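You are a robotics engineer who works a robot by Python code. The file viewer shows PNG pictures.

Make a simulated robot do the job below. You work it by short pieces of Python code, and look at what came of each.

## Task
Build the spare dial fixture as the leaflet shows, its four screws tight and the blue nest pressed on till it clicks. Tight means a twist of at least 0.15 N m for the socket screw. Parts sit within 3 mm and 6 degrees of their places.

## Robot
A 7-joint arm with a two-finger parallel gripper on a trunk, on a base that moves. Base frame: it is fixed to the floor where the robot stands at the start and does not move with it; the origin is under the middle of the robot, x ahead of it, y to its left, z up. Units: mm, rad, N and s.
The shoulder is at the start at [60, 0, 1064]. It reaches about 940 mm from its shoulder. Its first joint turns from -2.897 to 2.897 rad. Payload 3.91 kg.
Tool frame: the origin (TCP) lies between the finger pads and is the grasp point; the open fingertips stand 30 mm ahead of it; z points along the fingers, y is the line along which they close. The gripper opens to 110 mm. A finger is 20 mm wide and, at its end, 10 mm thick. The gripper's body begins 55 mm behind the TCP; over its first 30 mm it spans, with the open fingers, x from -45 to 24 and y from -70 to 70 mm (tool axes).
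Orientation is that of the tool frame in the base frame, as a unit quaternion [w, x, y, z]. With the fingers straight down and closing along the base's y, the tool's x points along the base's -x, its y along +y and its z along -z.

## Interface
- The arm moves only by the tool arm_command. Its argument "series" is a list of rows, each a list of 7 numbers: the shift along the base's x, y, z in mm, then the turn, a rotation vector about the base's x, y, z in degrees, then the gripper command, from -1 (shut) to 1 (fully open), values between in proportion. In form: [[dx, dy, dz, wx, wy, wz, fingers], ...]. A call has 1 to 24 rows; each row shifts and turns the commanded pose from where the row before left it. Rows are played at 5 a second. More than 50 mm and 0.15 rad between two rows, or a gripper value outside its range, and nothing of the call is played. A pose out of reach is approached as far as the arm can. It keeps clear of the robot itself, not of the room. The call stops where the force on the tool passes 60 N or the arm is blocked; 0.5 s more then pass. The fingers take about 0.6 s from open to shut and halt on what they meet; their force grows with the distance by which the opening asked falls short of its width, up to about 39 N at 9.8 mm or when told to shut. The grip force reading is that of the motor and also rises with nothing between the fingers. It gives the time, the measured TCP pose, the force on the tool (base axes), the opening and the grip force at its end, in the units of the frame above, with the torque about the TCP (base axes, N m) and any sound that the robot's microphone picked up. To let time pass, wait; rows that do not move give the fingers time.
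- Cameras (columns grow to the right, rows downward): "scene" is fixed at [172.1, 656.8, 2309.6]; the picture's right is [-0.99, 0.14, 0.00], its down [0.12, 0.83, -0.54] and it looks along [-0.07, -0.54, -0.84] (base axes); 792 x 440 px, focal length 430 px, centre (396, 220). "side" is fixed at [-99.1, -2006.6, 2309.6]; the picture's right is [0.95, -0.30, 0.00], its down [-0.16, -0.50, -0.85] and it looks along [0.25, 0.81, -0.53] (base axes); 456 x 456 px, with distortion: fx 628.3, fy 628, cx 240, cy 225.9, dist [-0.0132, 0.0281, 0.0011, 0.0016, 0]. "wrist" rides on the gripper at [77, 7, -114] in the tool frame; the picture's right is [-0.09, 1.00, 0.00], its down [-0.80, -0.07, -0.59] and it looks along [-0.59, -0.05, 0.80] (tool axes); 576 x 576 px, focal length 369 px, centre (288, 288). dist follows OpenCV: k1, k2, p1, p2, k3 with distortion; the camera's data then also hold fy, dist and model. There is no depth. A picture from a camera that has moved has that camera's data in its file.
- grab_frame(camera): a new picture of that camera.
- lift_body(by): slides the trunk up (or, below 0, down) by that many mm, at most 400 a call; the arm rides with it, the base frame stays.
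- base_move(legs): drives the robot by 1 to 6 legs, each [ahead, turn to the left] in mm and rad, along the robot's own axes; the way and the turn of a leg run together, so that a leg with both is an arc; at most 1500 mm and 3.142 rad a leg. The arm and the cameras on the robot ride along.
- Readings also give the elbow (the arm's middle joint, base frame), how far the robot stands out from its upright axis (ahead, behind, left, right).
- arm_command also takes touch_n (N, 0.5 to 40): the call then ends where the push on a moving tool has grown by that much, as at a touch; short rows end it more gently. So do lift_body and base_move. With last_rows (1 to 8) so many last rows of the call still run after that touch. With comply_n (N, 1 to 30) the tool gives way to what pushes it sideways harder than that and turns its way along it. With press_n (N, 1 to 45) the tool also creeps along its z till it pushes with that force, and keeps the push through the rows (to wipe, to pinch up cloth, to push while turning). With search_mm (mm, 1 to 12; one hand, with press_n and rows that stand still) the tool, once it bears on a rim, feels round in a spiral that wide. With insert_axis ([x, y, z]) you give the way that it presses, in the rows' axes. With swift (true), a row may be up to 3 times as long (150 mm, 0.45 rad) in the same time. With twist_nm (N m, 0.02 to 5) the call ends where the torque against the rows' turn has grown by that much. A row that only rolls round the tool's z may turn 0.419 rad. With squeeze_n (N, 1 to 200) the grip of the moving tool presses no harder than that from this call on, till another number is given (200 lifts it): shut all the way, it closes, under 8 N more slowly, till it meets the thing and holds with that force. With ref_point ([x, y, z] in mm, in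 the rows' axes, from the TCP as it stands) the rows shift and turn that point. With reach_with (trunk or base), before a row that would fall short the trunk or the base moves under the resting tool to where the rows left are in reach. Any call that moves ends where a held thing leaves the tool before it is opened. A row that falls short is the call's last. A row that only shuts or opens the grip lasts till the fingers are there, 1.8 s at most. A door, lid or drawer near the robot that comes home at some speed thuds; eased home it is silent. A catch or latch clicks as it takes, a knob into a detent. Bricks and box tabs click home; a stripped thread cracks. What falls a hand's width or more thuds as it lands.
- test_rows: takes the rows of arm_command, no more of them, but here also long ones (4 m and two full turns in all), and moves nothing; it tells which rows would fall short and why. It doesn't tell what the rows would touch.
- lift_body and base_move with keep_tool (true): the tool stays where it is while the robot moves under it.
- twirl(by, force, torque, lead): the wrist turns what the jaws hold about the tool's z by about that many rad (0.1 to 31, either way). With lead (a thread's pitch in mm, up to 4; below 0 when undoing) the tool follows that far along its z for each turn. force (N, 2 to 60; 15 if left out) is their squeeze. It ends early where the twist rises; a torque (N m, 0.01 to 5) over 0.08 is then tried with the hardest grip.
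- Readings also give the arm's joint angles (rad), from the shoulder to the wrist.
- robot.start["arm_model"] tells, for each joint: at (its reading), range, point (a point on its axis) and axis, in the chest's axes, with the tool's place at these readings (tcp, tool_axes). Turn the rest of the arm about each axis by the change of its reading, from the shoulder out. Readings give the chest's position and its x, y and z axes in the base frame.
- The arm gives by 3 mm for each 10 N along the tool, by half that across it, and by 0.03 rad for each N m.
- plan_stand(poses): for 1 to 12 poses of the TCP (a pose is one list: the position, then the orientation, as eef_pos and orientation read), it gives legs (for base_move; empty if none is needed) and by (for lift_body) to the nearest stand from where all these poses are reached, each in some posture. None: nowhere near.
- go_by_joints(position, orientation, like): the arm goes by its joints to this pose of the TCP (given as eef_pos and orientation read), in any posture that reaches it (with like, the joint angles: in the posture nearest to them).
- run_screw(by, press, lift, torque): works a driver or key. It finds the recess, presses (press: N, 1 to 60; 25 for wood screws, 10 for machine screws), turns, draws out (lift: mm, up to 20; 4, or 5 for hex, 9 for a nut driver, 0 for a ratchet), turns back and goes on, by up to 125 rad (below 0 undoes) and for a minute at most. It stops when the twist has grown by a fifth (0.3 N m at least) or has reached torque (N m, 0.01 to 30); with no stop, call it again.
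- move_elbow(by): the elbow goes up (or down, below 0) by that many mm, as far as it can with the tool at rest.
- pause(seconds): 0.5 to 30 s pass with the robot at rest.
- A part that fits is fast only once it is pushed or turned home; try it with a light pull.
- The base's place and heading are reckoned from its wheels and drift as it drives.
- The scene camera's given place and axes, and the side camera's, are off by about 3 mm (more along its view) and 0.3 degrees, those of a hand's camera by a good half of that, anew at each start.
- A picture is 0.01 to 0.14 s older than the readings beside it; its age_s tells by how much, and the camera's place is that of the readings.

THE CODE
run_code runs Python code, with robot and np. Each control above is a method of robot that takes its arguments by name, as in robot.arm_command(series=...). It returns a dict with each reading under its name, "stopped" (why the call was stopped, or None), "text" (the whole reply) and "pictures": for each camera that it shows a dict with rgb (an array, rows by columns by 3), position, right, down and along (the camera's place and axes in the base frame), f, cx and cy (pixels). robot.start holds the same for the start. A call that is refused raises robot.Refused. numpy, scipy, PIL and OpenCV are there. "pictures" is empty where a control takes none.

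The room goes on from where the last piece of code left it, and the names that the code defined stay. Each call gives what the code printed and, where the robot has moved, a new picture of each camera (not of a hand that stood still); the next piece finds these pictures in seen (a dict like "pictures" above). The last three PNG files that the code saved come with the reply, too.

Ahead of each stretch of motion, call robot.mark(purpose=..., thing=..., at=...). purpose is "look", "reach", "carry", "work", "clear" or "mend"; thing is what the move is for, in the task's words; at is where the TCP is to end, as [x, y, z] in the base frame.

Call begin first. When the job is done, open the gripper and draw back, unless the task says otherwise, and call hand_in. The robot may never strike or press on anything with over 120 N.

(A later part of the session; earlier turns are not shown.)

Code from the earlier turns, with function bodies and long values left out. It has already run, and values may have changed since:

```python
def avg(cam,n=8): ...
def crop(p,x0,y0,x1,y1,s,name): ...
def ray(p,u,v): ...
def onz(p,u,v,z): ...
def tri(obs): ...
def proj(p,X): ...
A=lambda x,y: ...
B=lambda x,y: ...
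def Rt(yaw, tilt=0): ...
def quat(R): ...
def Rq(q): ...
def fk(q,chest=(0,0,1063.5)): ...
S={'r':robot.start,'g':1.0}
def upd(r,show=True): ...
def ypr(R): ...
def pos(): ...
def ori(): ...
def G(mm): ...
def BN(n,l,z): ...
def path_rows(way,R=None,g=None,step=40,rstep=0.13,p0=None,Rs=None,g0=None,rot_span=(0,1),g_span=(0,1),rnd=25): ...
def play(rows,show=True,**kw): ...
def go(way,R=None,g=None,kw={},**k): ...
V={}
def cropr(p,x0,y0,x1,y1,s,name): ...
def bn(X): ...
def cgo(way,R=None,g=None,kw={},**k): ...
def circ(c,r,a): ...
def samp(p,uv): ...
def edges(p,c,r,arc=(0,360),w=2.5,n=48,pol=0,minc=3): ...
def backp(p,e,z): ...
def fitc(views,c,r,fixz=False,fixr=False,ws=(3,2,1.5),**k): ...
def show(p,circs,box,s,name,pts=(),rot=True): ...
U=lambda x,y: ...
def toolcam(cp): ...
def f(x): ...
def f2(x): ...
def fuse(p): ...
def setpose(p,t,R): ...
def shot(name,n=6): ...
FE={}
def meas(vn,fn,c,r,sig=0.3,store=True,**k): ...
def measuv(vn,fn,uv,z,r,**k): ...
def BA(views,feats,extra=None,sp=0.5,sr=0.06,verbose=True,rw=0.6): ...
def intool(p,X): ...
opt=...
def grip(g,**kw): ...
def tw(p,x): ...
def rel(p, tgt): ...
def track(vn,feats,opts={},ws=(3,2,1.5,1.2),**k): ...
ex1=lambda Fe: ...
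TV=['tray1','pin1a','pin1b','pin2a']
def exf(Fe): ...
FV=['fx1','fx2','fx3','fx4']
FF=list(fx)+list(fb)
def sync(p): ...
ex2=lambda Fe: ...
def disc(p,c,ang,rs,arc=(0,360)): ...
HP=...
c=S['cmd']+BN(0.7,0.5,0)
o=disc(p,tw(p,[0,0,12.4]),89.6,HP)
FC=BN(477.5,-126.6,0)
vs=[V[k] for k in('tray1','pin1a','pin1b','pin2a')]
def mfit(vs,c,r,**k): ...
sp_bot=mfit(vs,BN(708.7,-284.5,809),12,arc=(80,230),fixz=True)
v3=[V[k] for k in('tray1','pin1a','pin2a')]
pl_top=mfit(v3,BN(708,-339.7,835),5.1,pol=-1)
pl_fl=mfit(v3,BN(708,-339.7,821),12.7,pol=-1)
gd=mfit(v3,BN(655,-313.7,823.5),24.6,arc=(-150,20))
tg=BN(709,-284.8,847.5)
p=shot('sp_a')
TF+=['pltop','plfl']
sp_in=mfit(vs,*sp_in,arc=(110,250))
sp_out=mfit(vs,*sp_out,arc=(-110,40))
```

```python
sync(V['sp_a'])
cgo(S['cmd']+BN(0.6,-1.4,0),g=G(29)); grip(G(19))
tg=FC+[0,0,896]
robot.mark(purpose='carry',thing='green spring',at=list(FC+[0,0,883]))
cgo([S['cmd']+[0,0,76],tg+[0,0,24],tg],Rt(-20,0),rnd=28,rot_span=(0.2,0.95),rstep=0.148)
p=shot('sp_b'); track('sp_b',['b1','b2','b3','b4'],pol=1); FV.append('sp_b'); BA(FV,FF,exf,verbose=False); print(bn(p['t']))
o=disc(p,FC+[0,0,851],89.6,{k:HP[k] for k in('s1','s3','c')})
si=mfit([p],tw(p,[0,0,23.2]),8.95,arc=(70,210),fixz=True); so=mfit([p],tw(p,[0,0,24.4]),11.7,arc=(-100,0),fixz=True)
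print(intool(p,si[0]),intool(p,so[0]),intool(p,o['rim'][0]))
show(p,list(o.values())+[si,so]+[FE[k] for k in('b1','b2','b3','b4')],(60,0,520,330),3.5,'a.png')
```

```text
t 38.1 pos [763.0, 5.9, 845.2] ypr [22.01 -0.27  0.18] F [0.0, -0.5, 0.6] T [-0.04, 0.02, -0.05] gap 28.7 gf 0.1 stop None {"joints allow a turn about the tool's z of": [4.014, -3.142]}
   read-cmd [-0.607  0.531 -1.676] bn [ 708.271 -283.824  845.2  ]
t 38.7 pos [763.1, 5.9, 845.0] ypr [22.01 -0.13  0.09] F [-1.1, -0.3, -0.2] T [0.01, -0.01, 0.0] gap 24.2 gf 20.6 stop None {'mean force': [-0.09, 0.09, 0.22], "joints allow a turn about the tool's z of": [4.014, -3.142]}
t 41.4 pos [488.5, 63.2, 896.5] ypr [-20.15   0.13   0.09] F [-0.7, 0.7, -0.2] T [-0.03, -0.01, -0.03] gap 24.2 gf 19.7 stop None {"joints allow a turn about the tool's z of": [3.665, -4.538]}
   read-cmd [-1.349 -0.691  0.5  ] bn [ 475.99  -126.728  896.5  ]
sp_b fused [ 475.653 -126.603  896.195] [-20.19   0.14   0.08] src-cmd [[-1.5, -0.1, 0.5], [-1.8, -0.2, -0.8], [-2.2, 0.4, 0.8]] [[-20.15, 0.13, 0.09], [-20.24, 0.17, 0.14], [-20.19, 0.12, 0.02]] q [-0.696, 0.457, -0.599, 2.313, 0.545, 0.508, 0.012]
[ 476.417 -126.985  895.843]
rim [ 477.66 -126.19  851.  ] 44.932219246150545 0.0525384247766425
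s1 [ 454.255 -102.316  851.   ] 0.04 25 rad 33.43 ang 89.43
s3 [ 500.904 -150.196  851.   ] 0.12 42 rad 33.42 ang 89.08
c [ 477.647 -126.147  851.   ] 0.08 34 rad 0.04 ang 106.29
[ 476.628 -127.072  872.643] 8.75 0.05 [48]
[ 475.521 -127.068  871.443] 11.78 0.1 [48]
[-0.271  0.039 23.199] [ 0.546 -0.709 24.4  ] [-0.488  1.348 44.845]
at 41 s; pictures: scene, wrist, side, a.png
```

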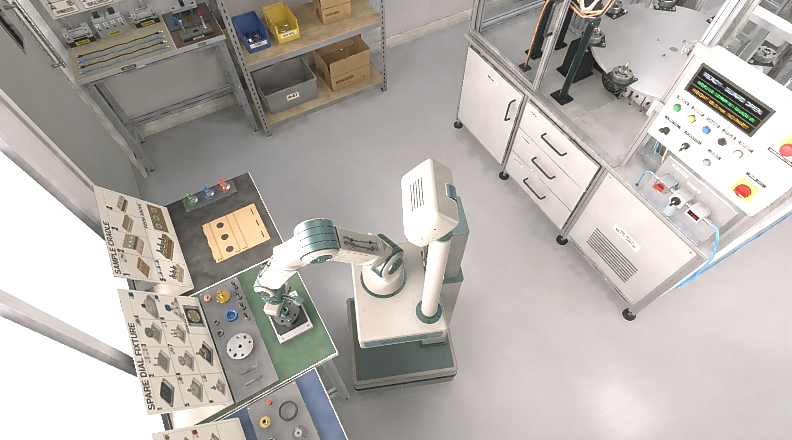

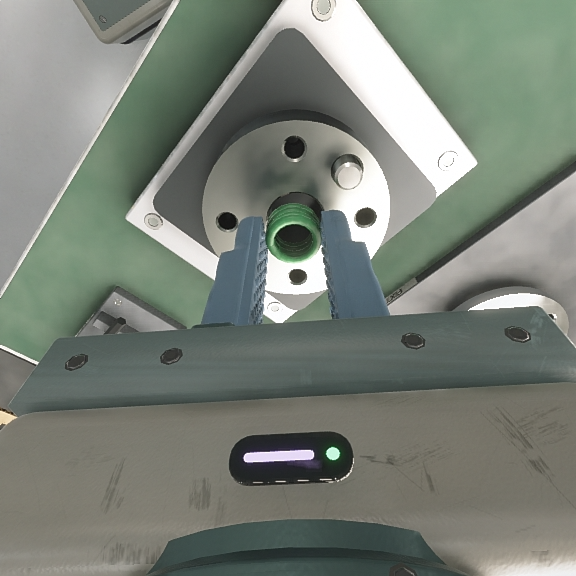

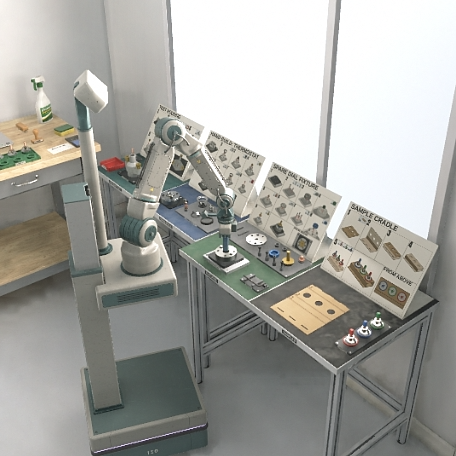

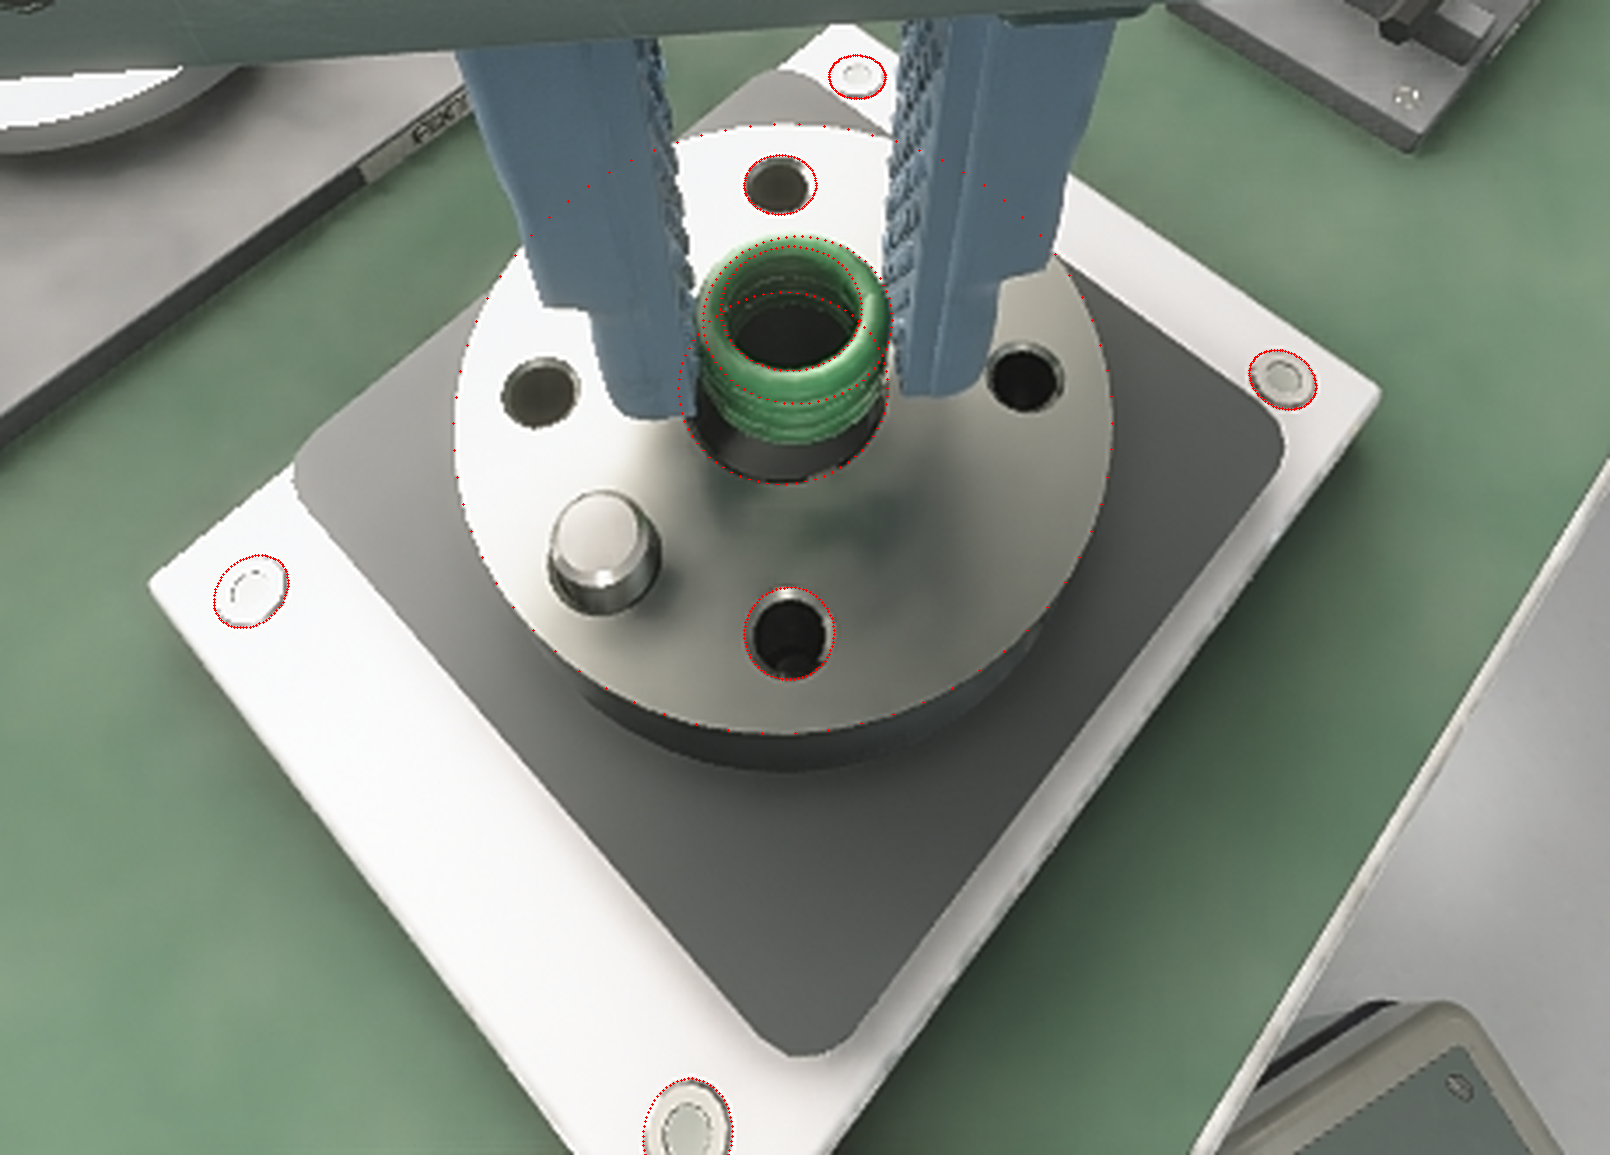

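```python
sync(V['sp_b'])
c=S['cmd']+V['sp_b']['Rt']@np.array([-0.8,1.35,0])
r=cgo([c+[0,0,-2.5],c+[0,0,-14]],step=4,rnd=1,kw=dict(touch_n=5))
if pos()[2]<885:
    grip(G(31))
p=shot('sp_c'); cropr(p,150,100,440,330,5,'a.png')
```

```text
t 42.8 pos [490.9, 63.7, 883.1] ypr [-20.04   0.13   0.09] F [-0.3, 0.2, -0.7] T [0.04, 0.03, 0.0] gap 24.2 gf 19.9 stop None {"joints allow a turn about the tool's z of": [3.665, -4.538]}
   read-cmd [ 0.691 -0.415  1.256] bn [ 478.4   -127.175  883.1  ]
t 43.4 pos [490.9, 63.8, 883.1] ypr [-20.04   0.13   0.09] F [0.5, -0.3, 0.2] T [0.02, 0.01, 0.02] gap 31.1 gf 0.1 stop None {'mean force': [0.04, -0.02, -0.33], "joints allow a turn about the tool's z of": [3.665, -4.538]}
sp_c fused [ 478.034 -127.262  882.358] [-20.09   0.06   0.09] src-cmd [[0.5, -0.6, 1.3], [0.8, -1.2, 0.4], [-0.9, -0.4, -0.1]] [[-20.04, 0.13, 0.09], [-20.14, 0.01, 0.13], [-20.1, 0.04, 0.05]] q [-0.66, 0.49, -0.559, 2.309, 0.581, 0.476, -0.021]
at 43 s; pictures: scene, wrist, side, a.png
```

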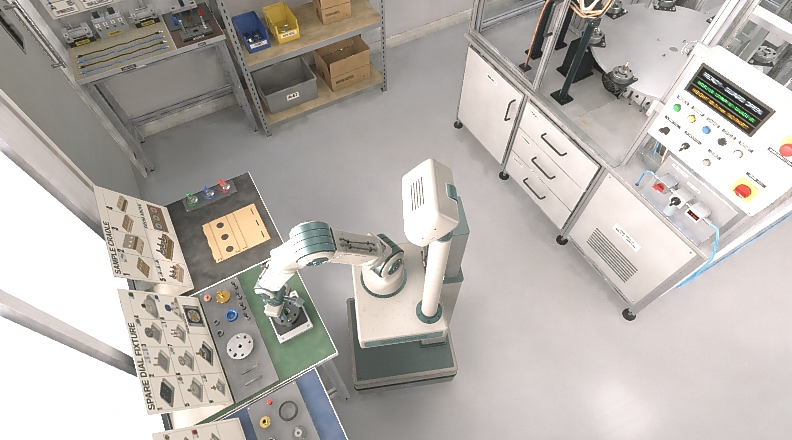

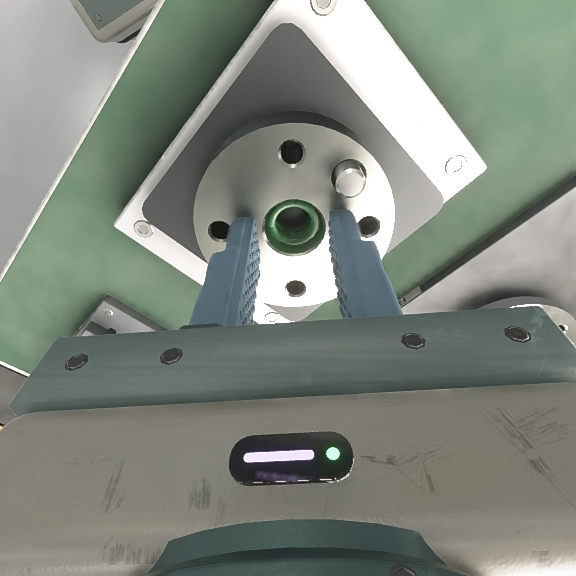

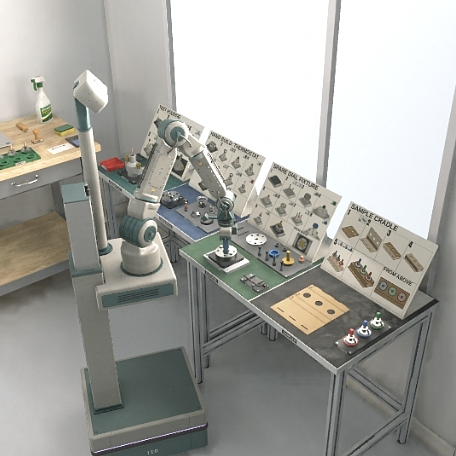

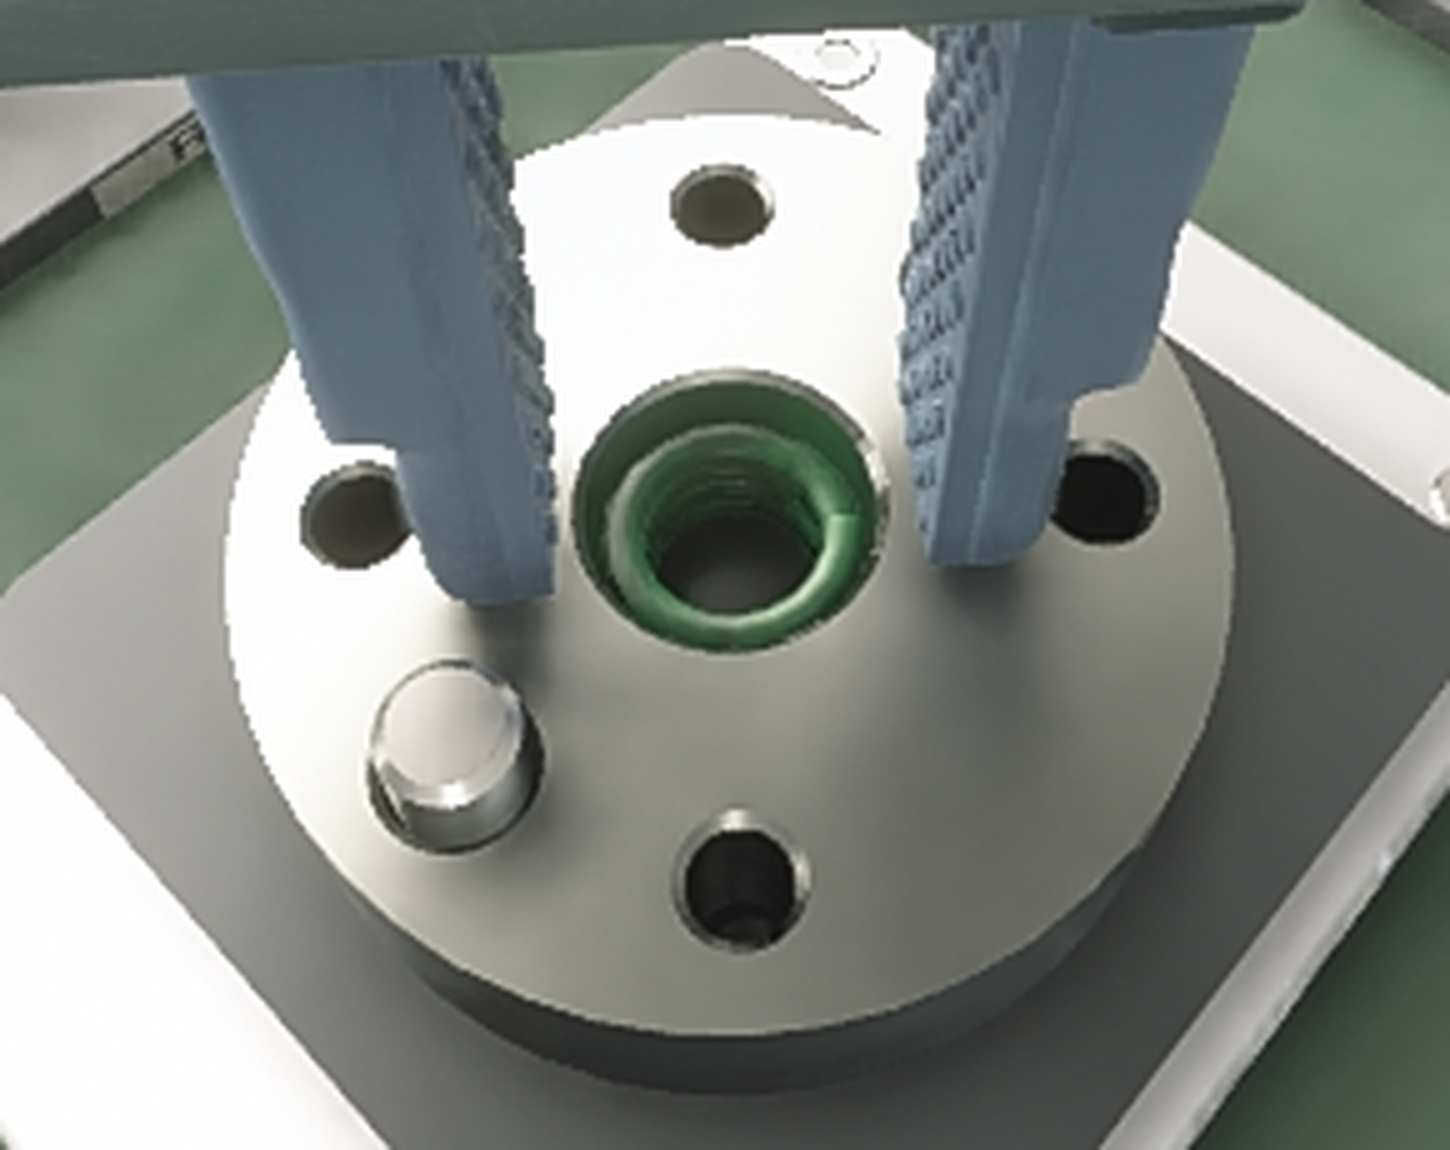

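```python
sync(V['sp_c'])
tg=BN(708.2,-339.8,855)
robot.mark(purpose='reach',thing='copper plunger',at=list(tg))
cgo([S['cmd']+[0,0,42],tg+[0,0,72],tg],Rt(12,0),G(26),rnd=26,rot_span=(0.1,0.8),g_span=(0.15,0.55),rstep=0.148)
p=shot('pl_a')
track('pl_a',['bluehole','pltop','plfl','bolt'],opt)
TV.append('pl_a'); BA(TV,TF,ex2,verbose=False); print(bn(p['t']),[(k,bn(FE[k][0])) for k in('blue','bluehole','pltop','plfl','bolt')])
print(intool(p,FE['pltop'][0]),intool(p,FE['plfl'][0]))
show(p,[FE[k] for k in('blue','bluehole','pltop','plfl','bolt')],(116,0,576,330),3.5,'a.png')
```

```text
t 46.3 pos [784.4, -44.4, 854.1] ypr [11.93  0.11  0.01] F [-0.1, 0.3, 0.0] T [-0.01, -0.01, -0.03] gap 27.8 gf 0.1 stop None {"joints allow a turn about the tool's z of": [3.84, -3.142]}
   read-cmd [ 0.243  1.524 -0.9  ] bn [ 709.003 -338.482  854.1  ]
pl_a fused [ 708.395 -338.769  854.186] [11.96  0.11 -0.04] src-cmd [[0.8, 1.3, -0.9], [0.2, 0.7, -1.1], [-0.4, 1.1, -0.5]] [[11.93, 0.11, 0.01], [11.93, 0.09, -0.08], [12.0, 0.13, -0.05]] q [-0.152, 1.07, -0.433, 1.15, 0.447, 1.012, -0.524]
drop bolt 8 13.36121305926819
[ 708.677 -339.023  854.486] [('blue', array([ 653.047, -232.049,  821.093])), ('bluehole', array([ 653.053, -232.074,  810.146])), ('pltop', array([ 707.647, -339.481,  835.533])), ('plfl', array([ 707.724, -339.515,  821.337])), ('bolt', array([ 727.684, -372.973,  807.606]))]
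[ 0.895 -0.619 18.955] [ 0.786 -0.628 33.151]
at 46 s; pictures: scene, wrist, side, a.png
```

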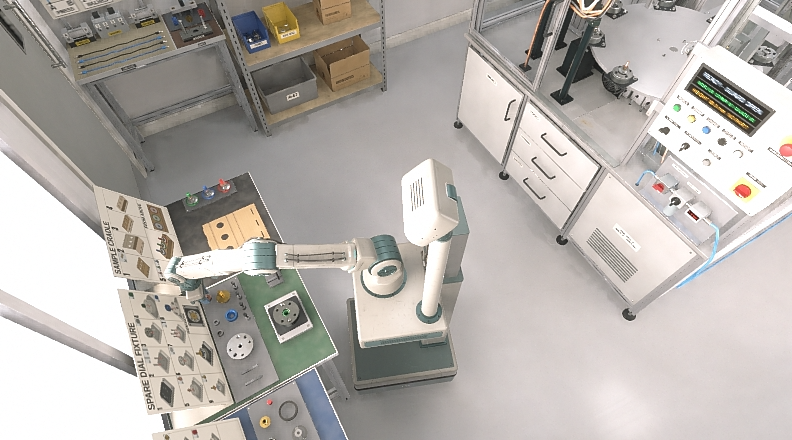

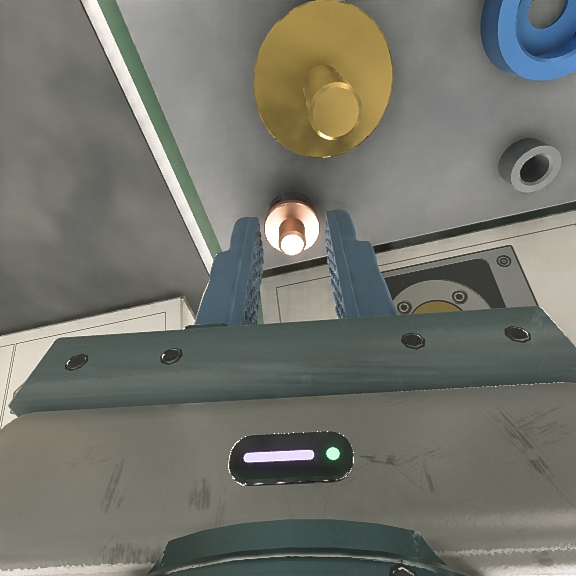

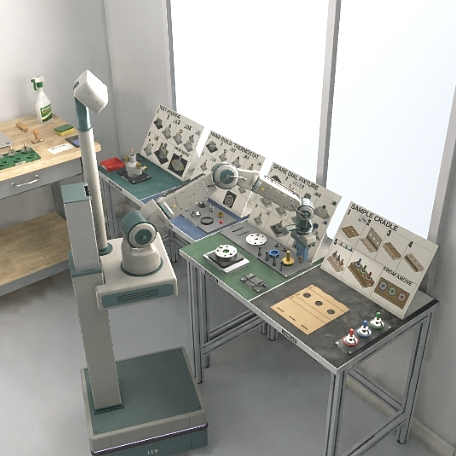

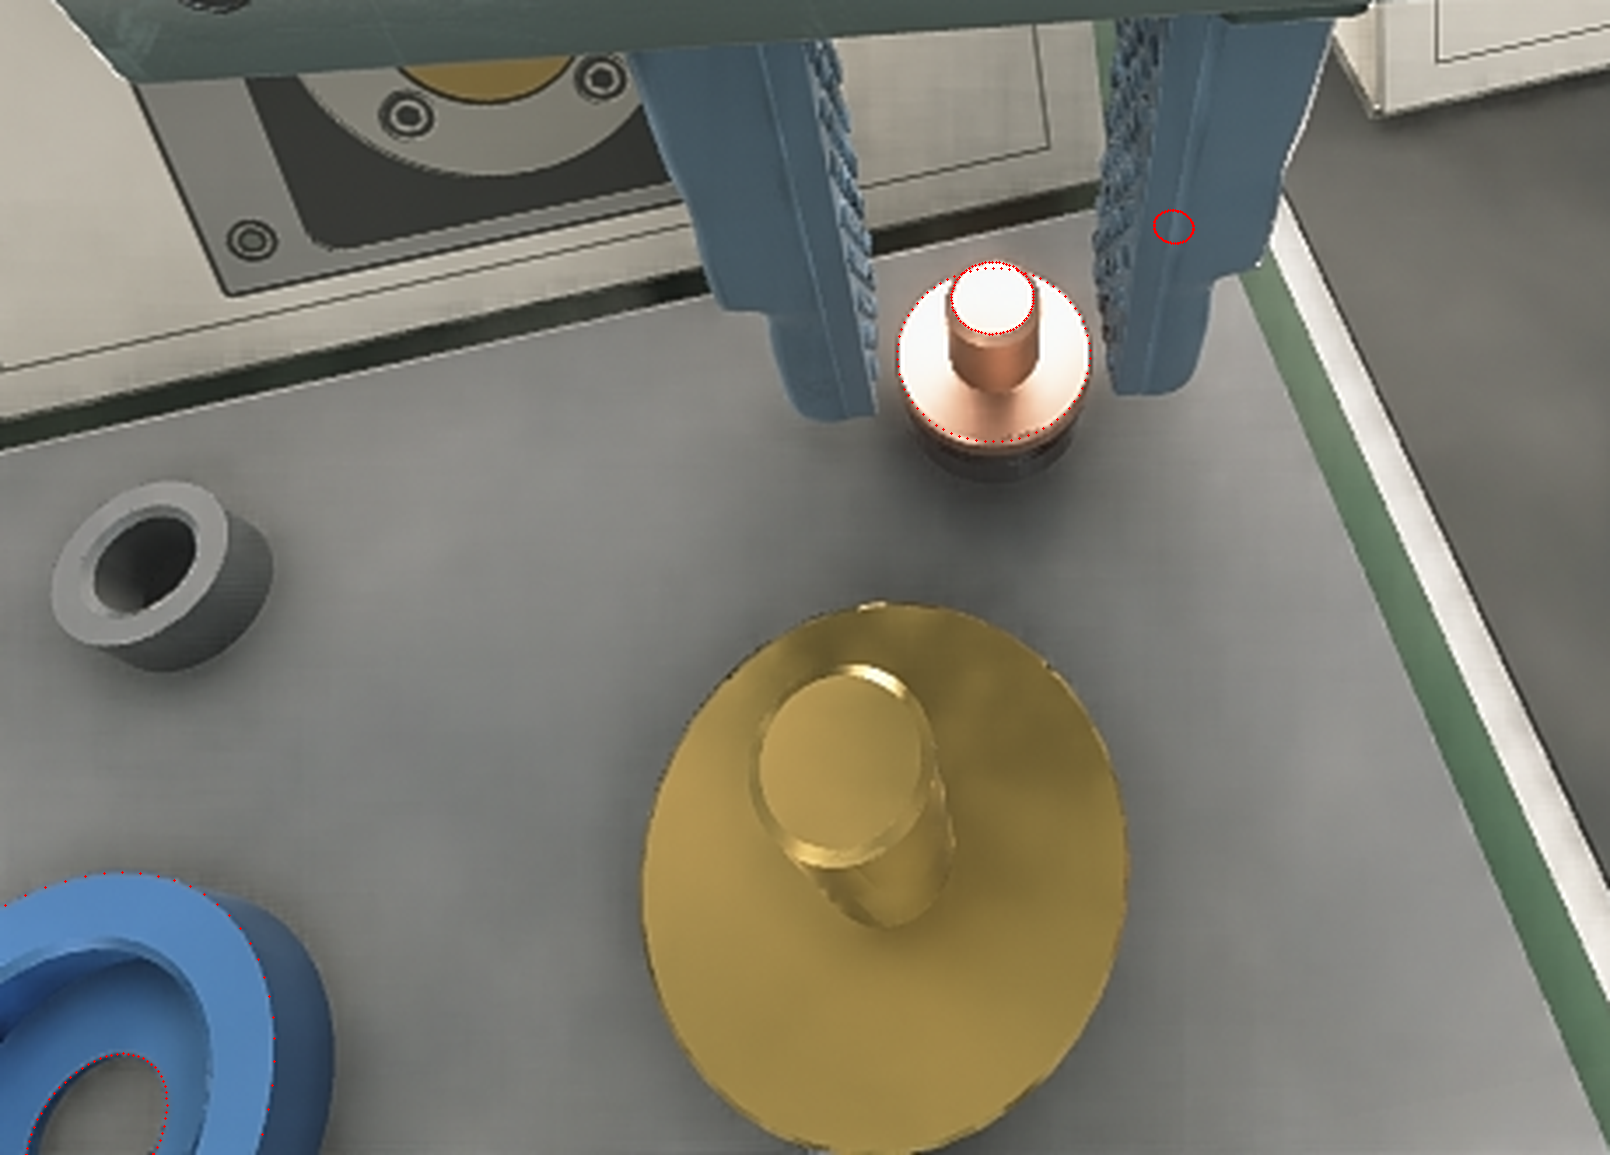

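```python
sync(V['pl_a'])
grip(-1)
FC=BN(477.6,-126.3,0)
tg=FC+BN(0.8,0,900)
robot.mark(purpose='carry',thing='copper plunger',at=list(FC+[0,0,883]))
cgo([S['cmd']+[0,0,84],tg+[0,0,30],tg],Rt(2,0),rnd=26,rot_span=(0.2,0.95),rstep=0.148)
p=shot('pl_b'); track('pl_b',['b1','b2','b4'],pol=1); FV.append('pl_b'); BA(FV,FF,exf,verbose=False); print(bn(p['t']))
o=disc(p,FC+[0,0,851],89.6,{k:HP[k] for k in('s1','s2')})
si=mfit([p],tw(p,[0.9,0,19]),5.05,pol=-1,fixz=True); so=mfit([p],tw(p,[0.9,0,33.1]),12.6,fixz=True,fixr=True,arc=(120,200),ws=(1.5,1.2))
print(intool(p,si[0]),intool(p,so[0]),intool(p,o['rim'][0]))
show(p,list(o.values())+[si,so]+[FE[k] for k in('b1','b2','b3','b4')],(60,0,520,330),3.5,'a.png')
```

```text
t 46.8 pos [784.0, -44.4, 854.0] ypr [11.93  0.11  0.01] F [0.2, 0.6, 0.3] T [0.0, 0.02, 0.04] gap 10.6 gf 38.9 stop None {'mean force': [0.18, -0.22, 0.07], "joints allow a turn about the tool's z of": [3.84, -3.142]}
t 49.7 pos [493.0, 62.2, 901.7] ypr [ 2.18 -0.    0.11] F [0.3, 0.2, -0.3] T [0.01, 0.01, -0.02] gap 10.6 gf 38.7 stop None {"joints allow a turn about the tool's z of": [4.014, -4.189]}
   read-cmd [ 2.432 -2.31   1.7  ] bn [ 479.775 -129.359  901.7  ]
pl_b fused [ 478.262 -128.925  901.371] [ 2.22 -0.02  0.07] src-cmd [[1.4, -3.1, 1.7], [-0.4, -2.2, 0.6], [-1.4, -2.7, 1.8]] [[2.18, -0.0, 0.11], [2.22, 0.03, 0.07], [2.26, -0.09, 0.03]] q [-0.627, 0.428, -0.52, 2.304, 0.445, 0.503, -0.288]
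[ 478.673 -128.301  901.211]
rim [ 477.532 -126.491  851.   ] 45.00727394171511 0.0493190437476656
s1 [ 454.019 -102.626  851.   ] 0.04 44 rad 33.5 ang 89.57
s2 [ 453.555 -149.879  851.   ] 0.04 48 rad 33.49 ang 89.29
[ 478.14  -128.163  882.21 ] 4.84 0.05 [48]
[ 478.498 -127.399  868.11 ] 12.6 0.14 [48]
[ 0.556 -0.082 19.   ] [ 0.488  0.737 33.101] [ 1.715  1.231 50.212]
at 50 s; pictures: scene, wrist, side, a.png
```

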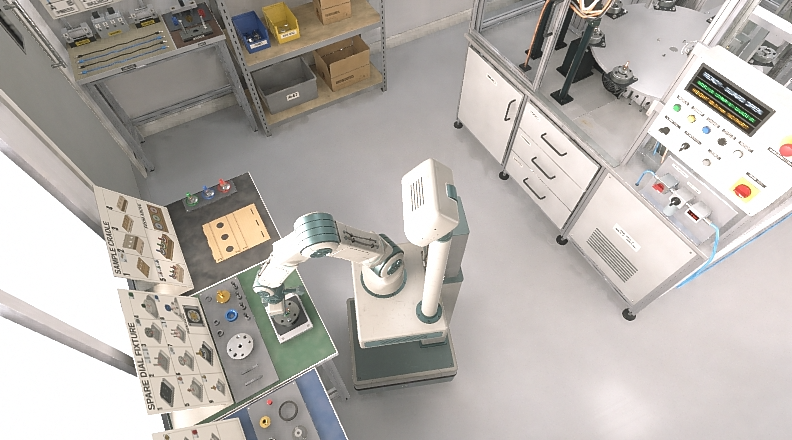

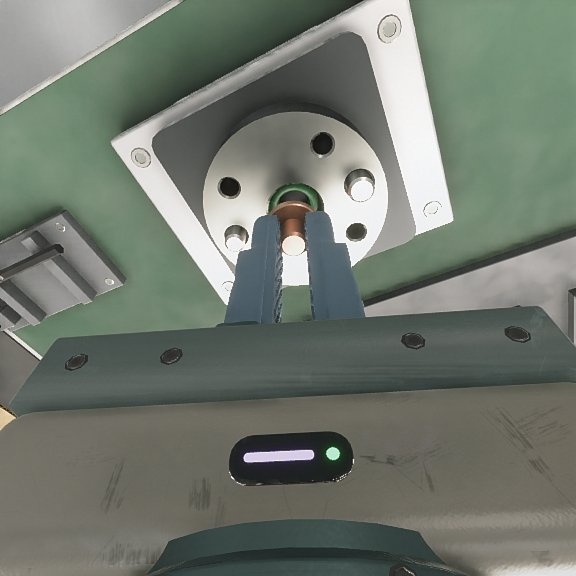

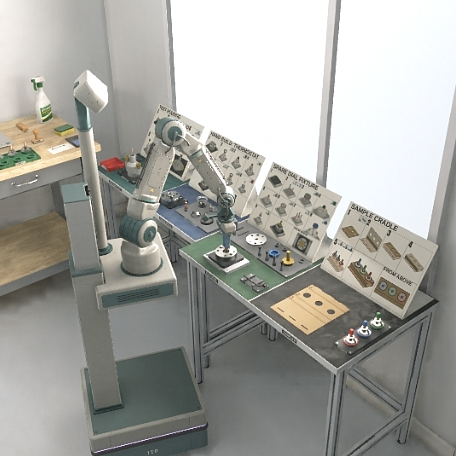

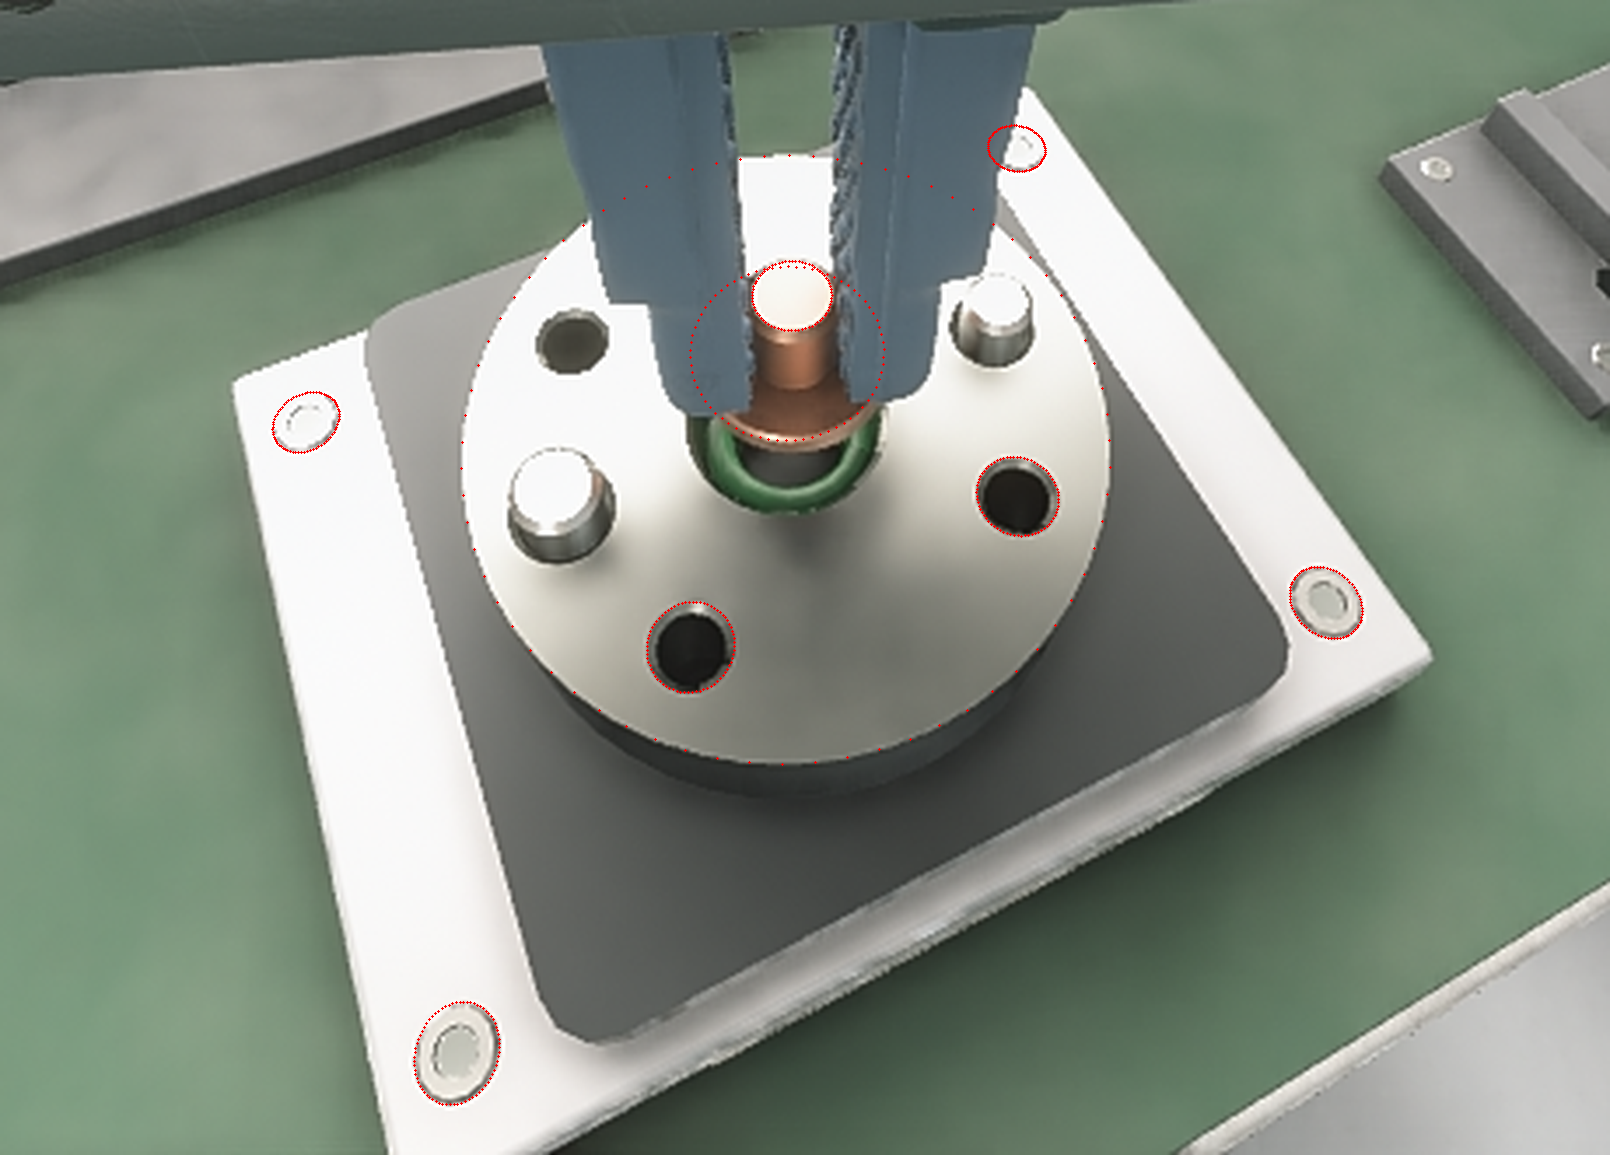

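```python
sync(V['pl_b'])
c=S['cmd']+V['pl_b']['Rt']@np.array([1.1,1.2,0])
r=cgo([c+[0,0,-3],c+[0,0,-21.5]],step=3.5,rnd=1,kw=dict(touch_n=5))
p=shot('pl_c'); track('pl_c',['b1','b2','b4'],pol=1); FV.append('pl_c'); BA(FV,FF,exf,verbose=False); print(bn(p['t']))
o=disc(p,FC+[0,0,851],89.6,{k:HP[k] for k in('s1','s2')}); print(intool(p,o['rim'][0]))
cropr(p,150,100,440,330,5,'a.png')
```

```text
t 51.9 pos [491.2, 65.2, 882.6] ypr [ 2.29 -0.    0.11] F [-0.3, 0.2, 0.1] T [-0.02, 0.01, -0.03] gap 10.6 gf 38.0 stop stopped in row 8: the force on the tool changed by as much as was asked; the commanded pose now lies on the row's line, as far along as the tool got {"joints allow a turn about the tool's z of": [4.014, -4.189], 'stopped in row 8': "the force on the tool changed by as much as was asked; the commanded pose now lies on the row's line, as far along as the tool got"}
   read-cmd [0. 0. 0.] bn [ 479.247 -125.901  882.6  ]
pl_c fused [ 478.562 -126.041  882.402] [2.26 0.03 0.1 ] src-cmd [[0.0, 0.0, 0.0], [-0.5, -0.2, -0.6], [-1.6, -0.2, 0.0]] [[2.29, -0.0, 0.11], [2.28, 0.03, 0.07], [2.21, 0.05, 0.1]] q [-0.588, 0.471, -0.469, 2.309, 0.49, 0.454, -0.323]
[ 478.62  -126.261  882.564]
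rim [ 477.496 -126.377  851.   ] 44.94807498802815 0.07386925234256836
s1 [ 453.963 -102.56   851.   ] 0.04 44 rad 33.48 ang 89.66
s2 [ 453.53  -149.754  851.   ] 0.04 48 rad 33.48 ang 89.29
[ 1.002 -0.545 31.563]
at 52 s; pictures: scene, wrist, side, a.png
```

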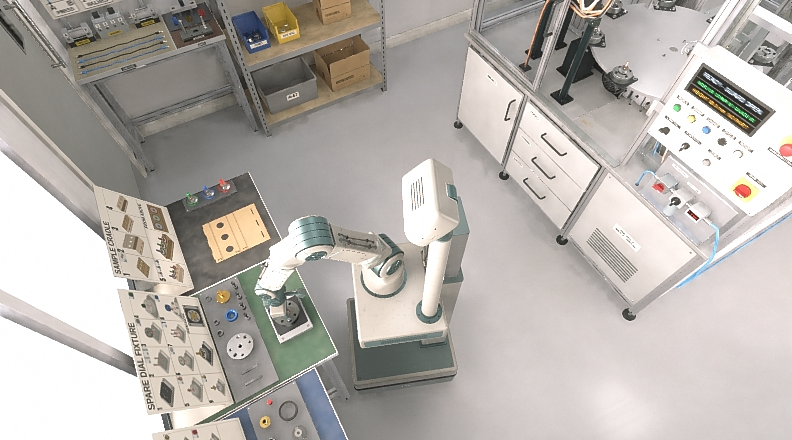

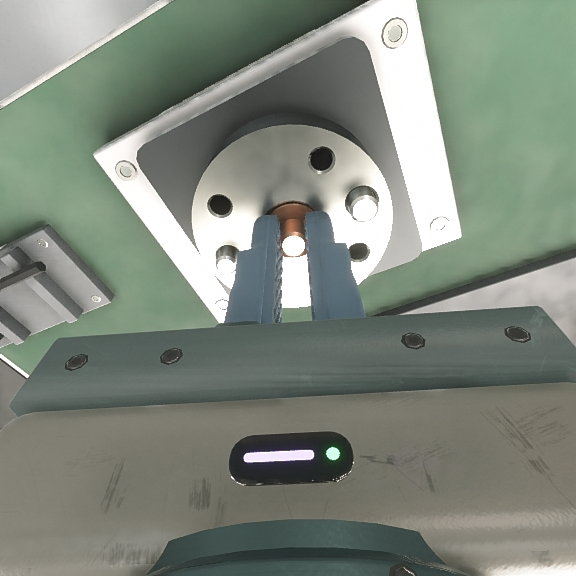

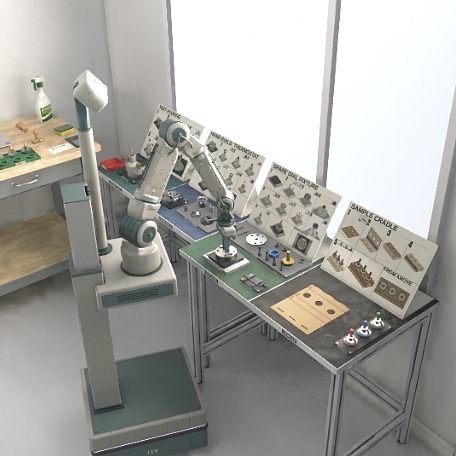

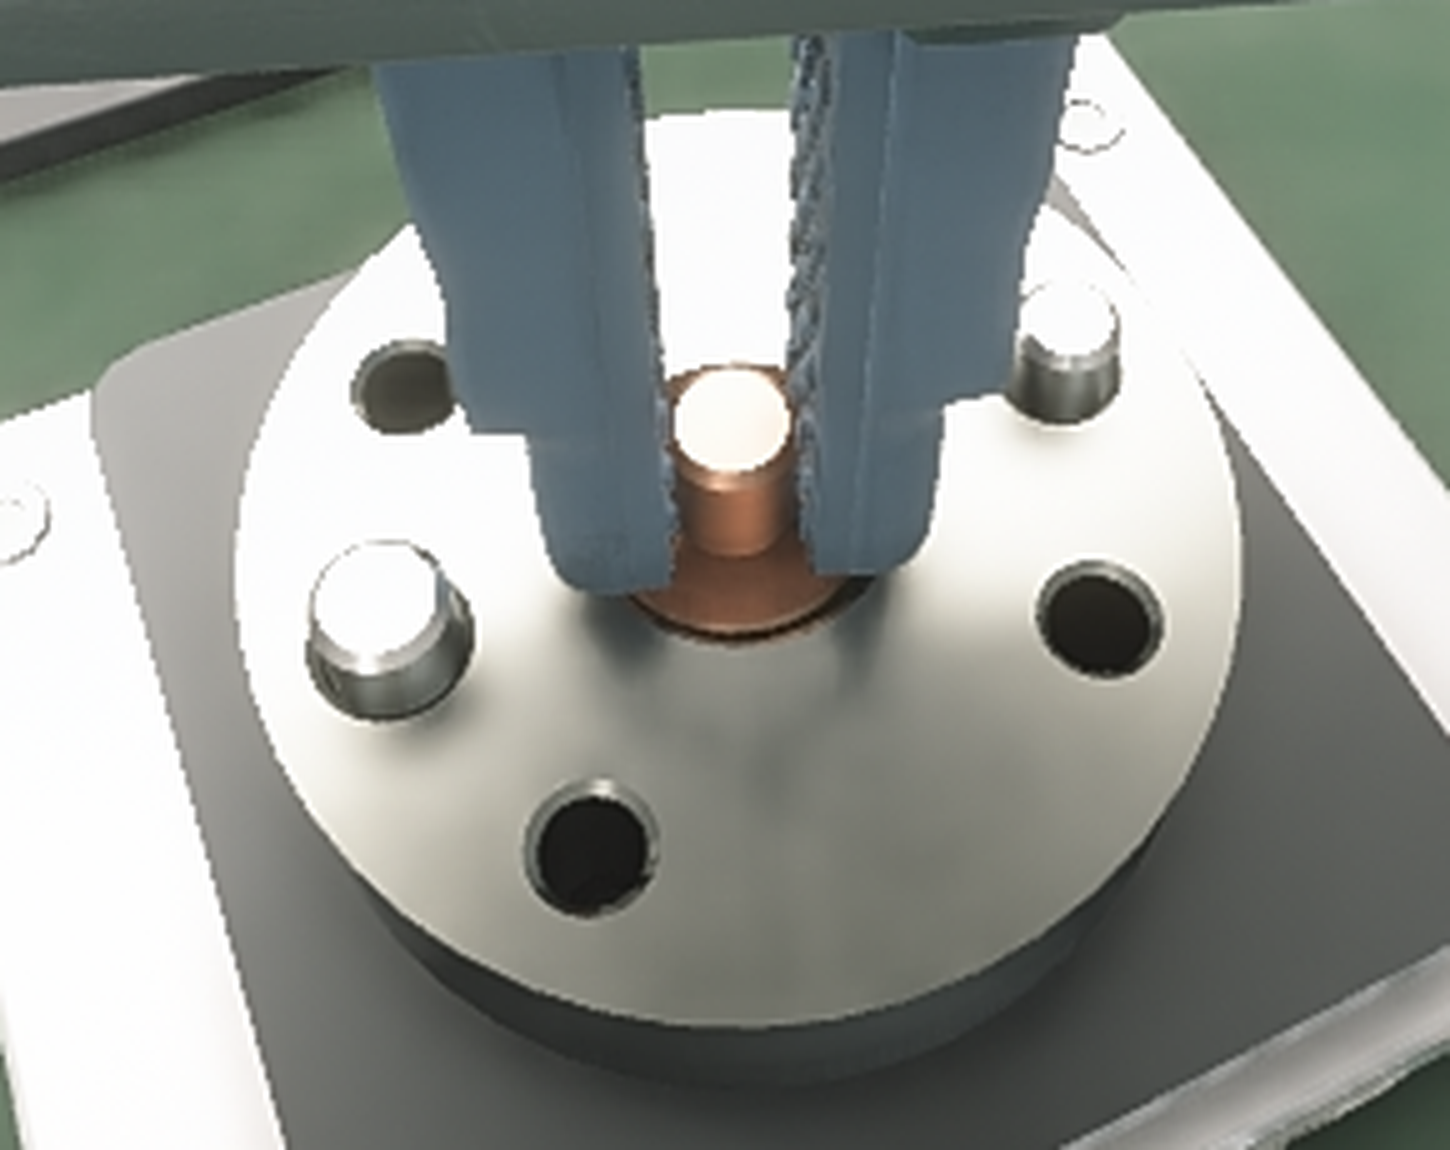

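```python
sync(V['pl_c'])
robot.mark(purpose='clear',thing='copper plunger',at=list(S['cmd']+[0,0,30]))
grip(G(22))
p=shot('pl_d'); cropr(p,150,100,440,330,4,'b.png')
tg=BN(662.6,-106.6,845)
robot.mark(purpose='reach',thing='cover',at=list(tg))
cgo([S['cmd']+[0,0,36],tg+[0,0,62],tg],Rt(2,0),G(106),rnd=24,rot_span=(0.1,0.8),g_span=(0.12,0.6),rstep=0.148)
p=shot('cv_a')
track('cv_a',['cover','blue','bluehole'],{'cover':dict(n=120)},ws=(6,3,2,1.5))
TV.append('cv_a'); BA(TV,TF,ex2,verbose=False); print(bn(p['t']),[(k,bn(FE[k][0]),FE[k][1]) for k in('blue','cover')])
print(intool(p,FE['cover'][0]))
show(p,[FE[k] for k in('blue','bluehole','cover')],(0,0,576,330),2.8,'a.png')
```

```text
t 52.4 pos [491.2, 65.3, 882.5] ypr [2.29 0.11 0.12] F [0.5, -0.7, -0.2] T [0.01, 0.02, -0.01] gap 21.7 gf 0.1 stop None {'mean force': [0.2, 0.0, 0.26], "joints allow a turn about the tool's z of": [4.014, -4.189]}
pl_d fused [ 478.611 -125.995  882.331] [2.26 0.07 0.09] src-cmd [[0.7, 0.5, -0.1], [0.2, 0.2, -0.6], [-0.9, 0.2, -0.1]] [[2.29, 0.11, 0.12], [2.28, 0.03, 0.07], [2.22, 0.06, 0.09]] q [-0.588, 0.471, -0.469, 2.309, 0.49, 0.454, -0.323]
t 54.5 pos [654.8, 152.9, 844.9] ypr [ 1.83  0.12 -0.23] F [-0.6, -0.1, 0.2] T [0.02, -0.04, -0.05] gap 106.0 gf 0.0 stop None {"joints allow a turn about the tool's z of": [3.491, -4.014]}
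   read-cmd [ 1.254  0.324 -0.1  ] bn [ 663.883 -106.776  844.9  ]
cv_a fused [ 663.243 -107.153  844.442] [ 1.87  0.07 -0.19] src-cmd [[1.3, -0.2, -0.1], [0.7, -0.3, -1.1], [-0.0, -1.1, -0.5]] [[1.83, 0.12, -0.23], [1.91, 0.05, -0.13], [1.88, 0.03, -0.22]] q [-0.592, 0.852, -0.436, 1.677, 0.496, 0.726, -0.124]
drop bluehole 48 5.397178656323117
[ 663.262 -106.978  844.325] [('blue', array([ 653.018, -232.075,  821.328]), np.float64(21.566430399392225)), ('cover', array([ 662.37 , -106.939,  823.183]), np.float64(45.17069268395129))]
[ 0.826 -0.205 21.144]
at 54 s; pictures: scene, wrist, side, b.png, a.png
```

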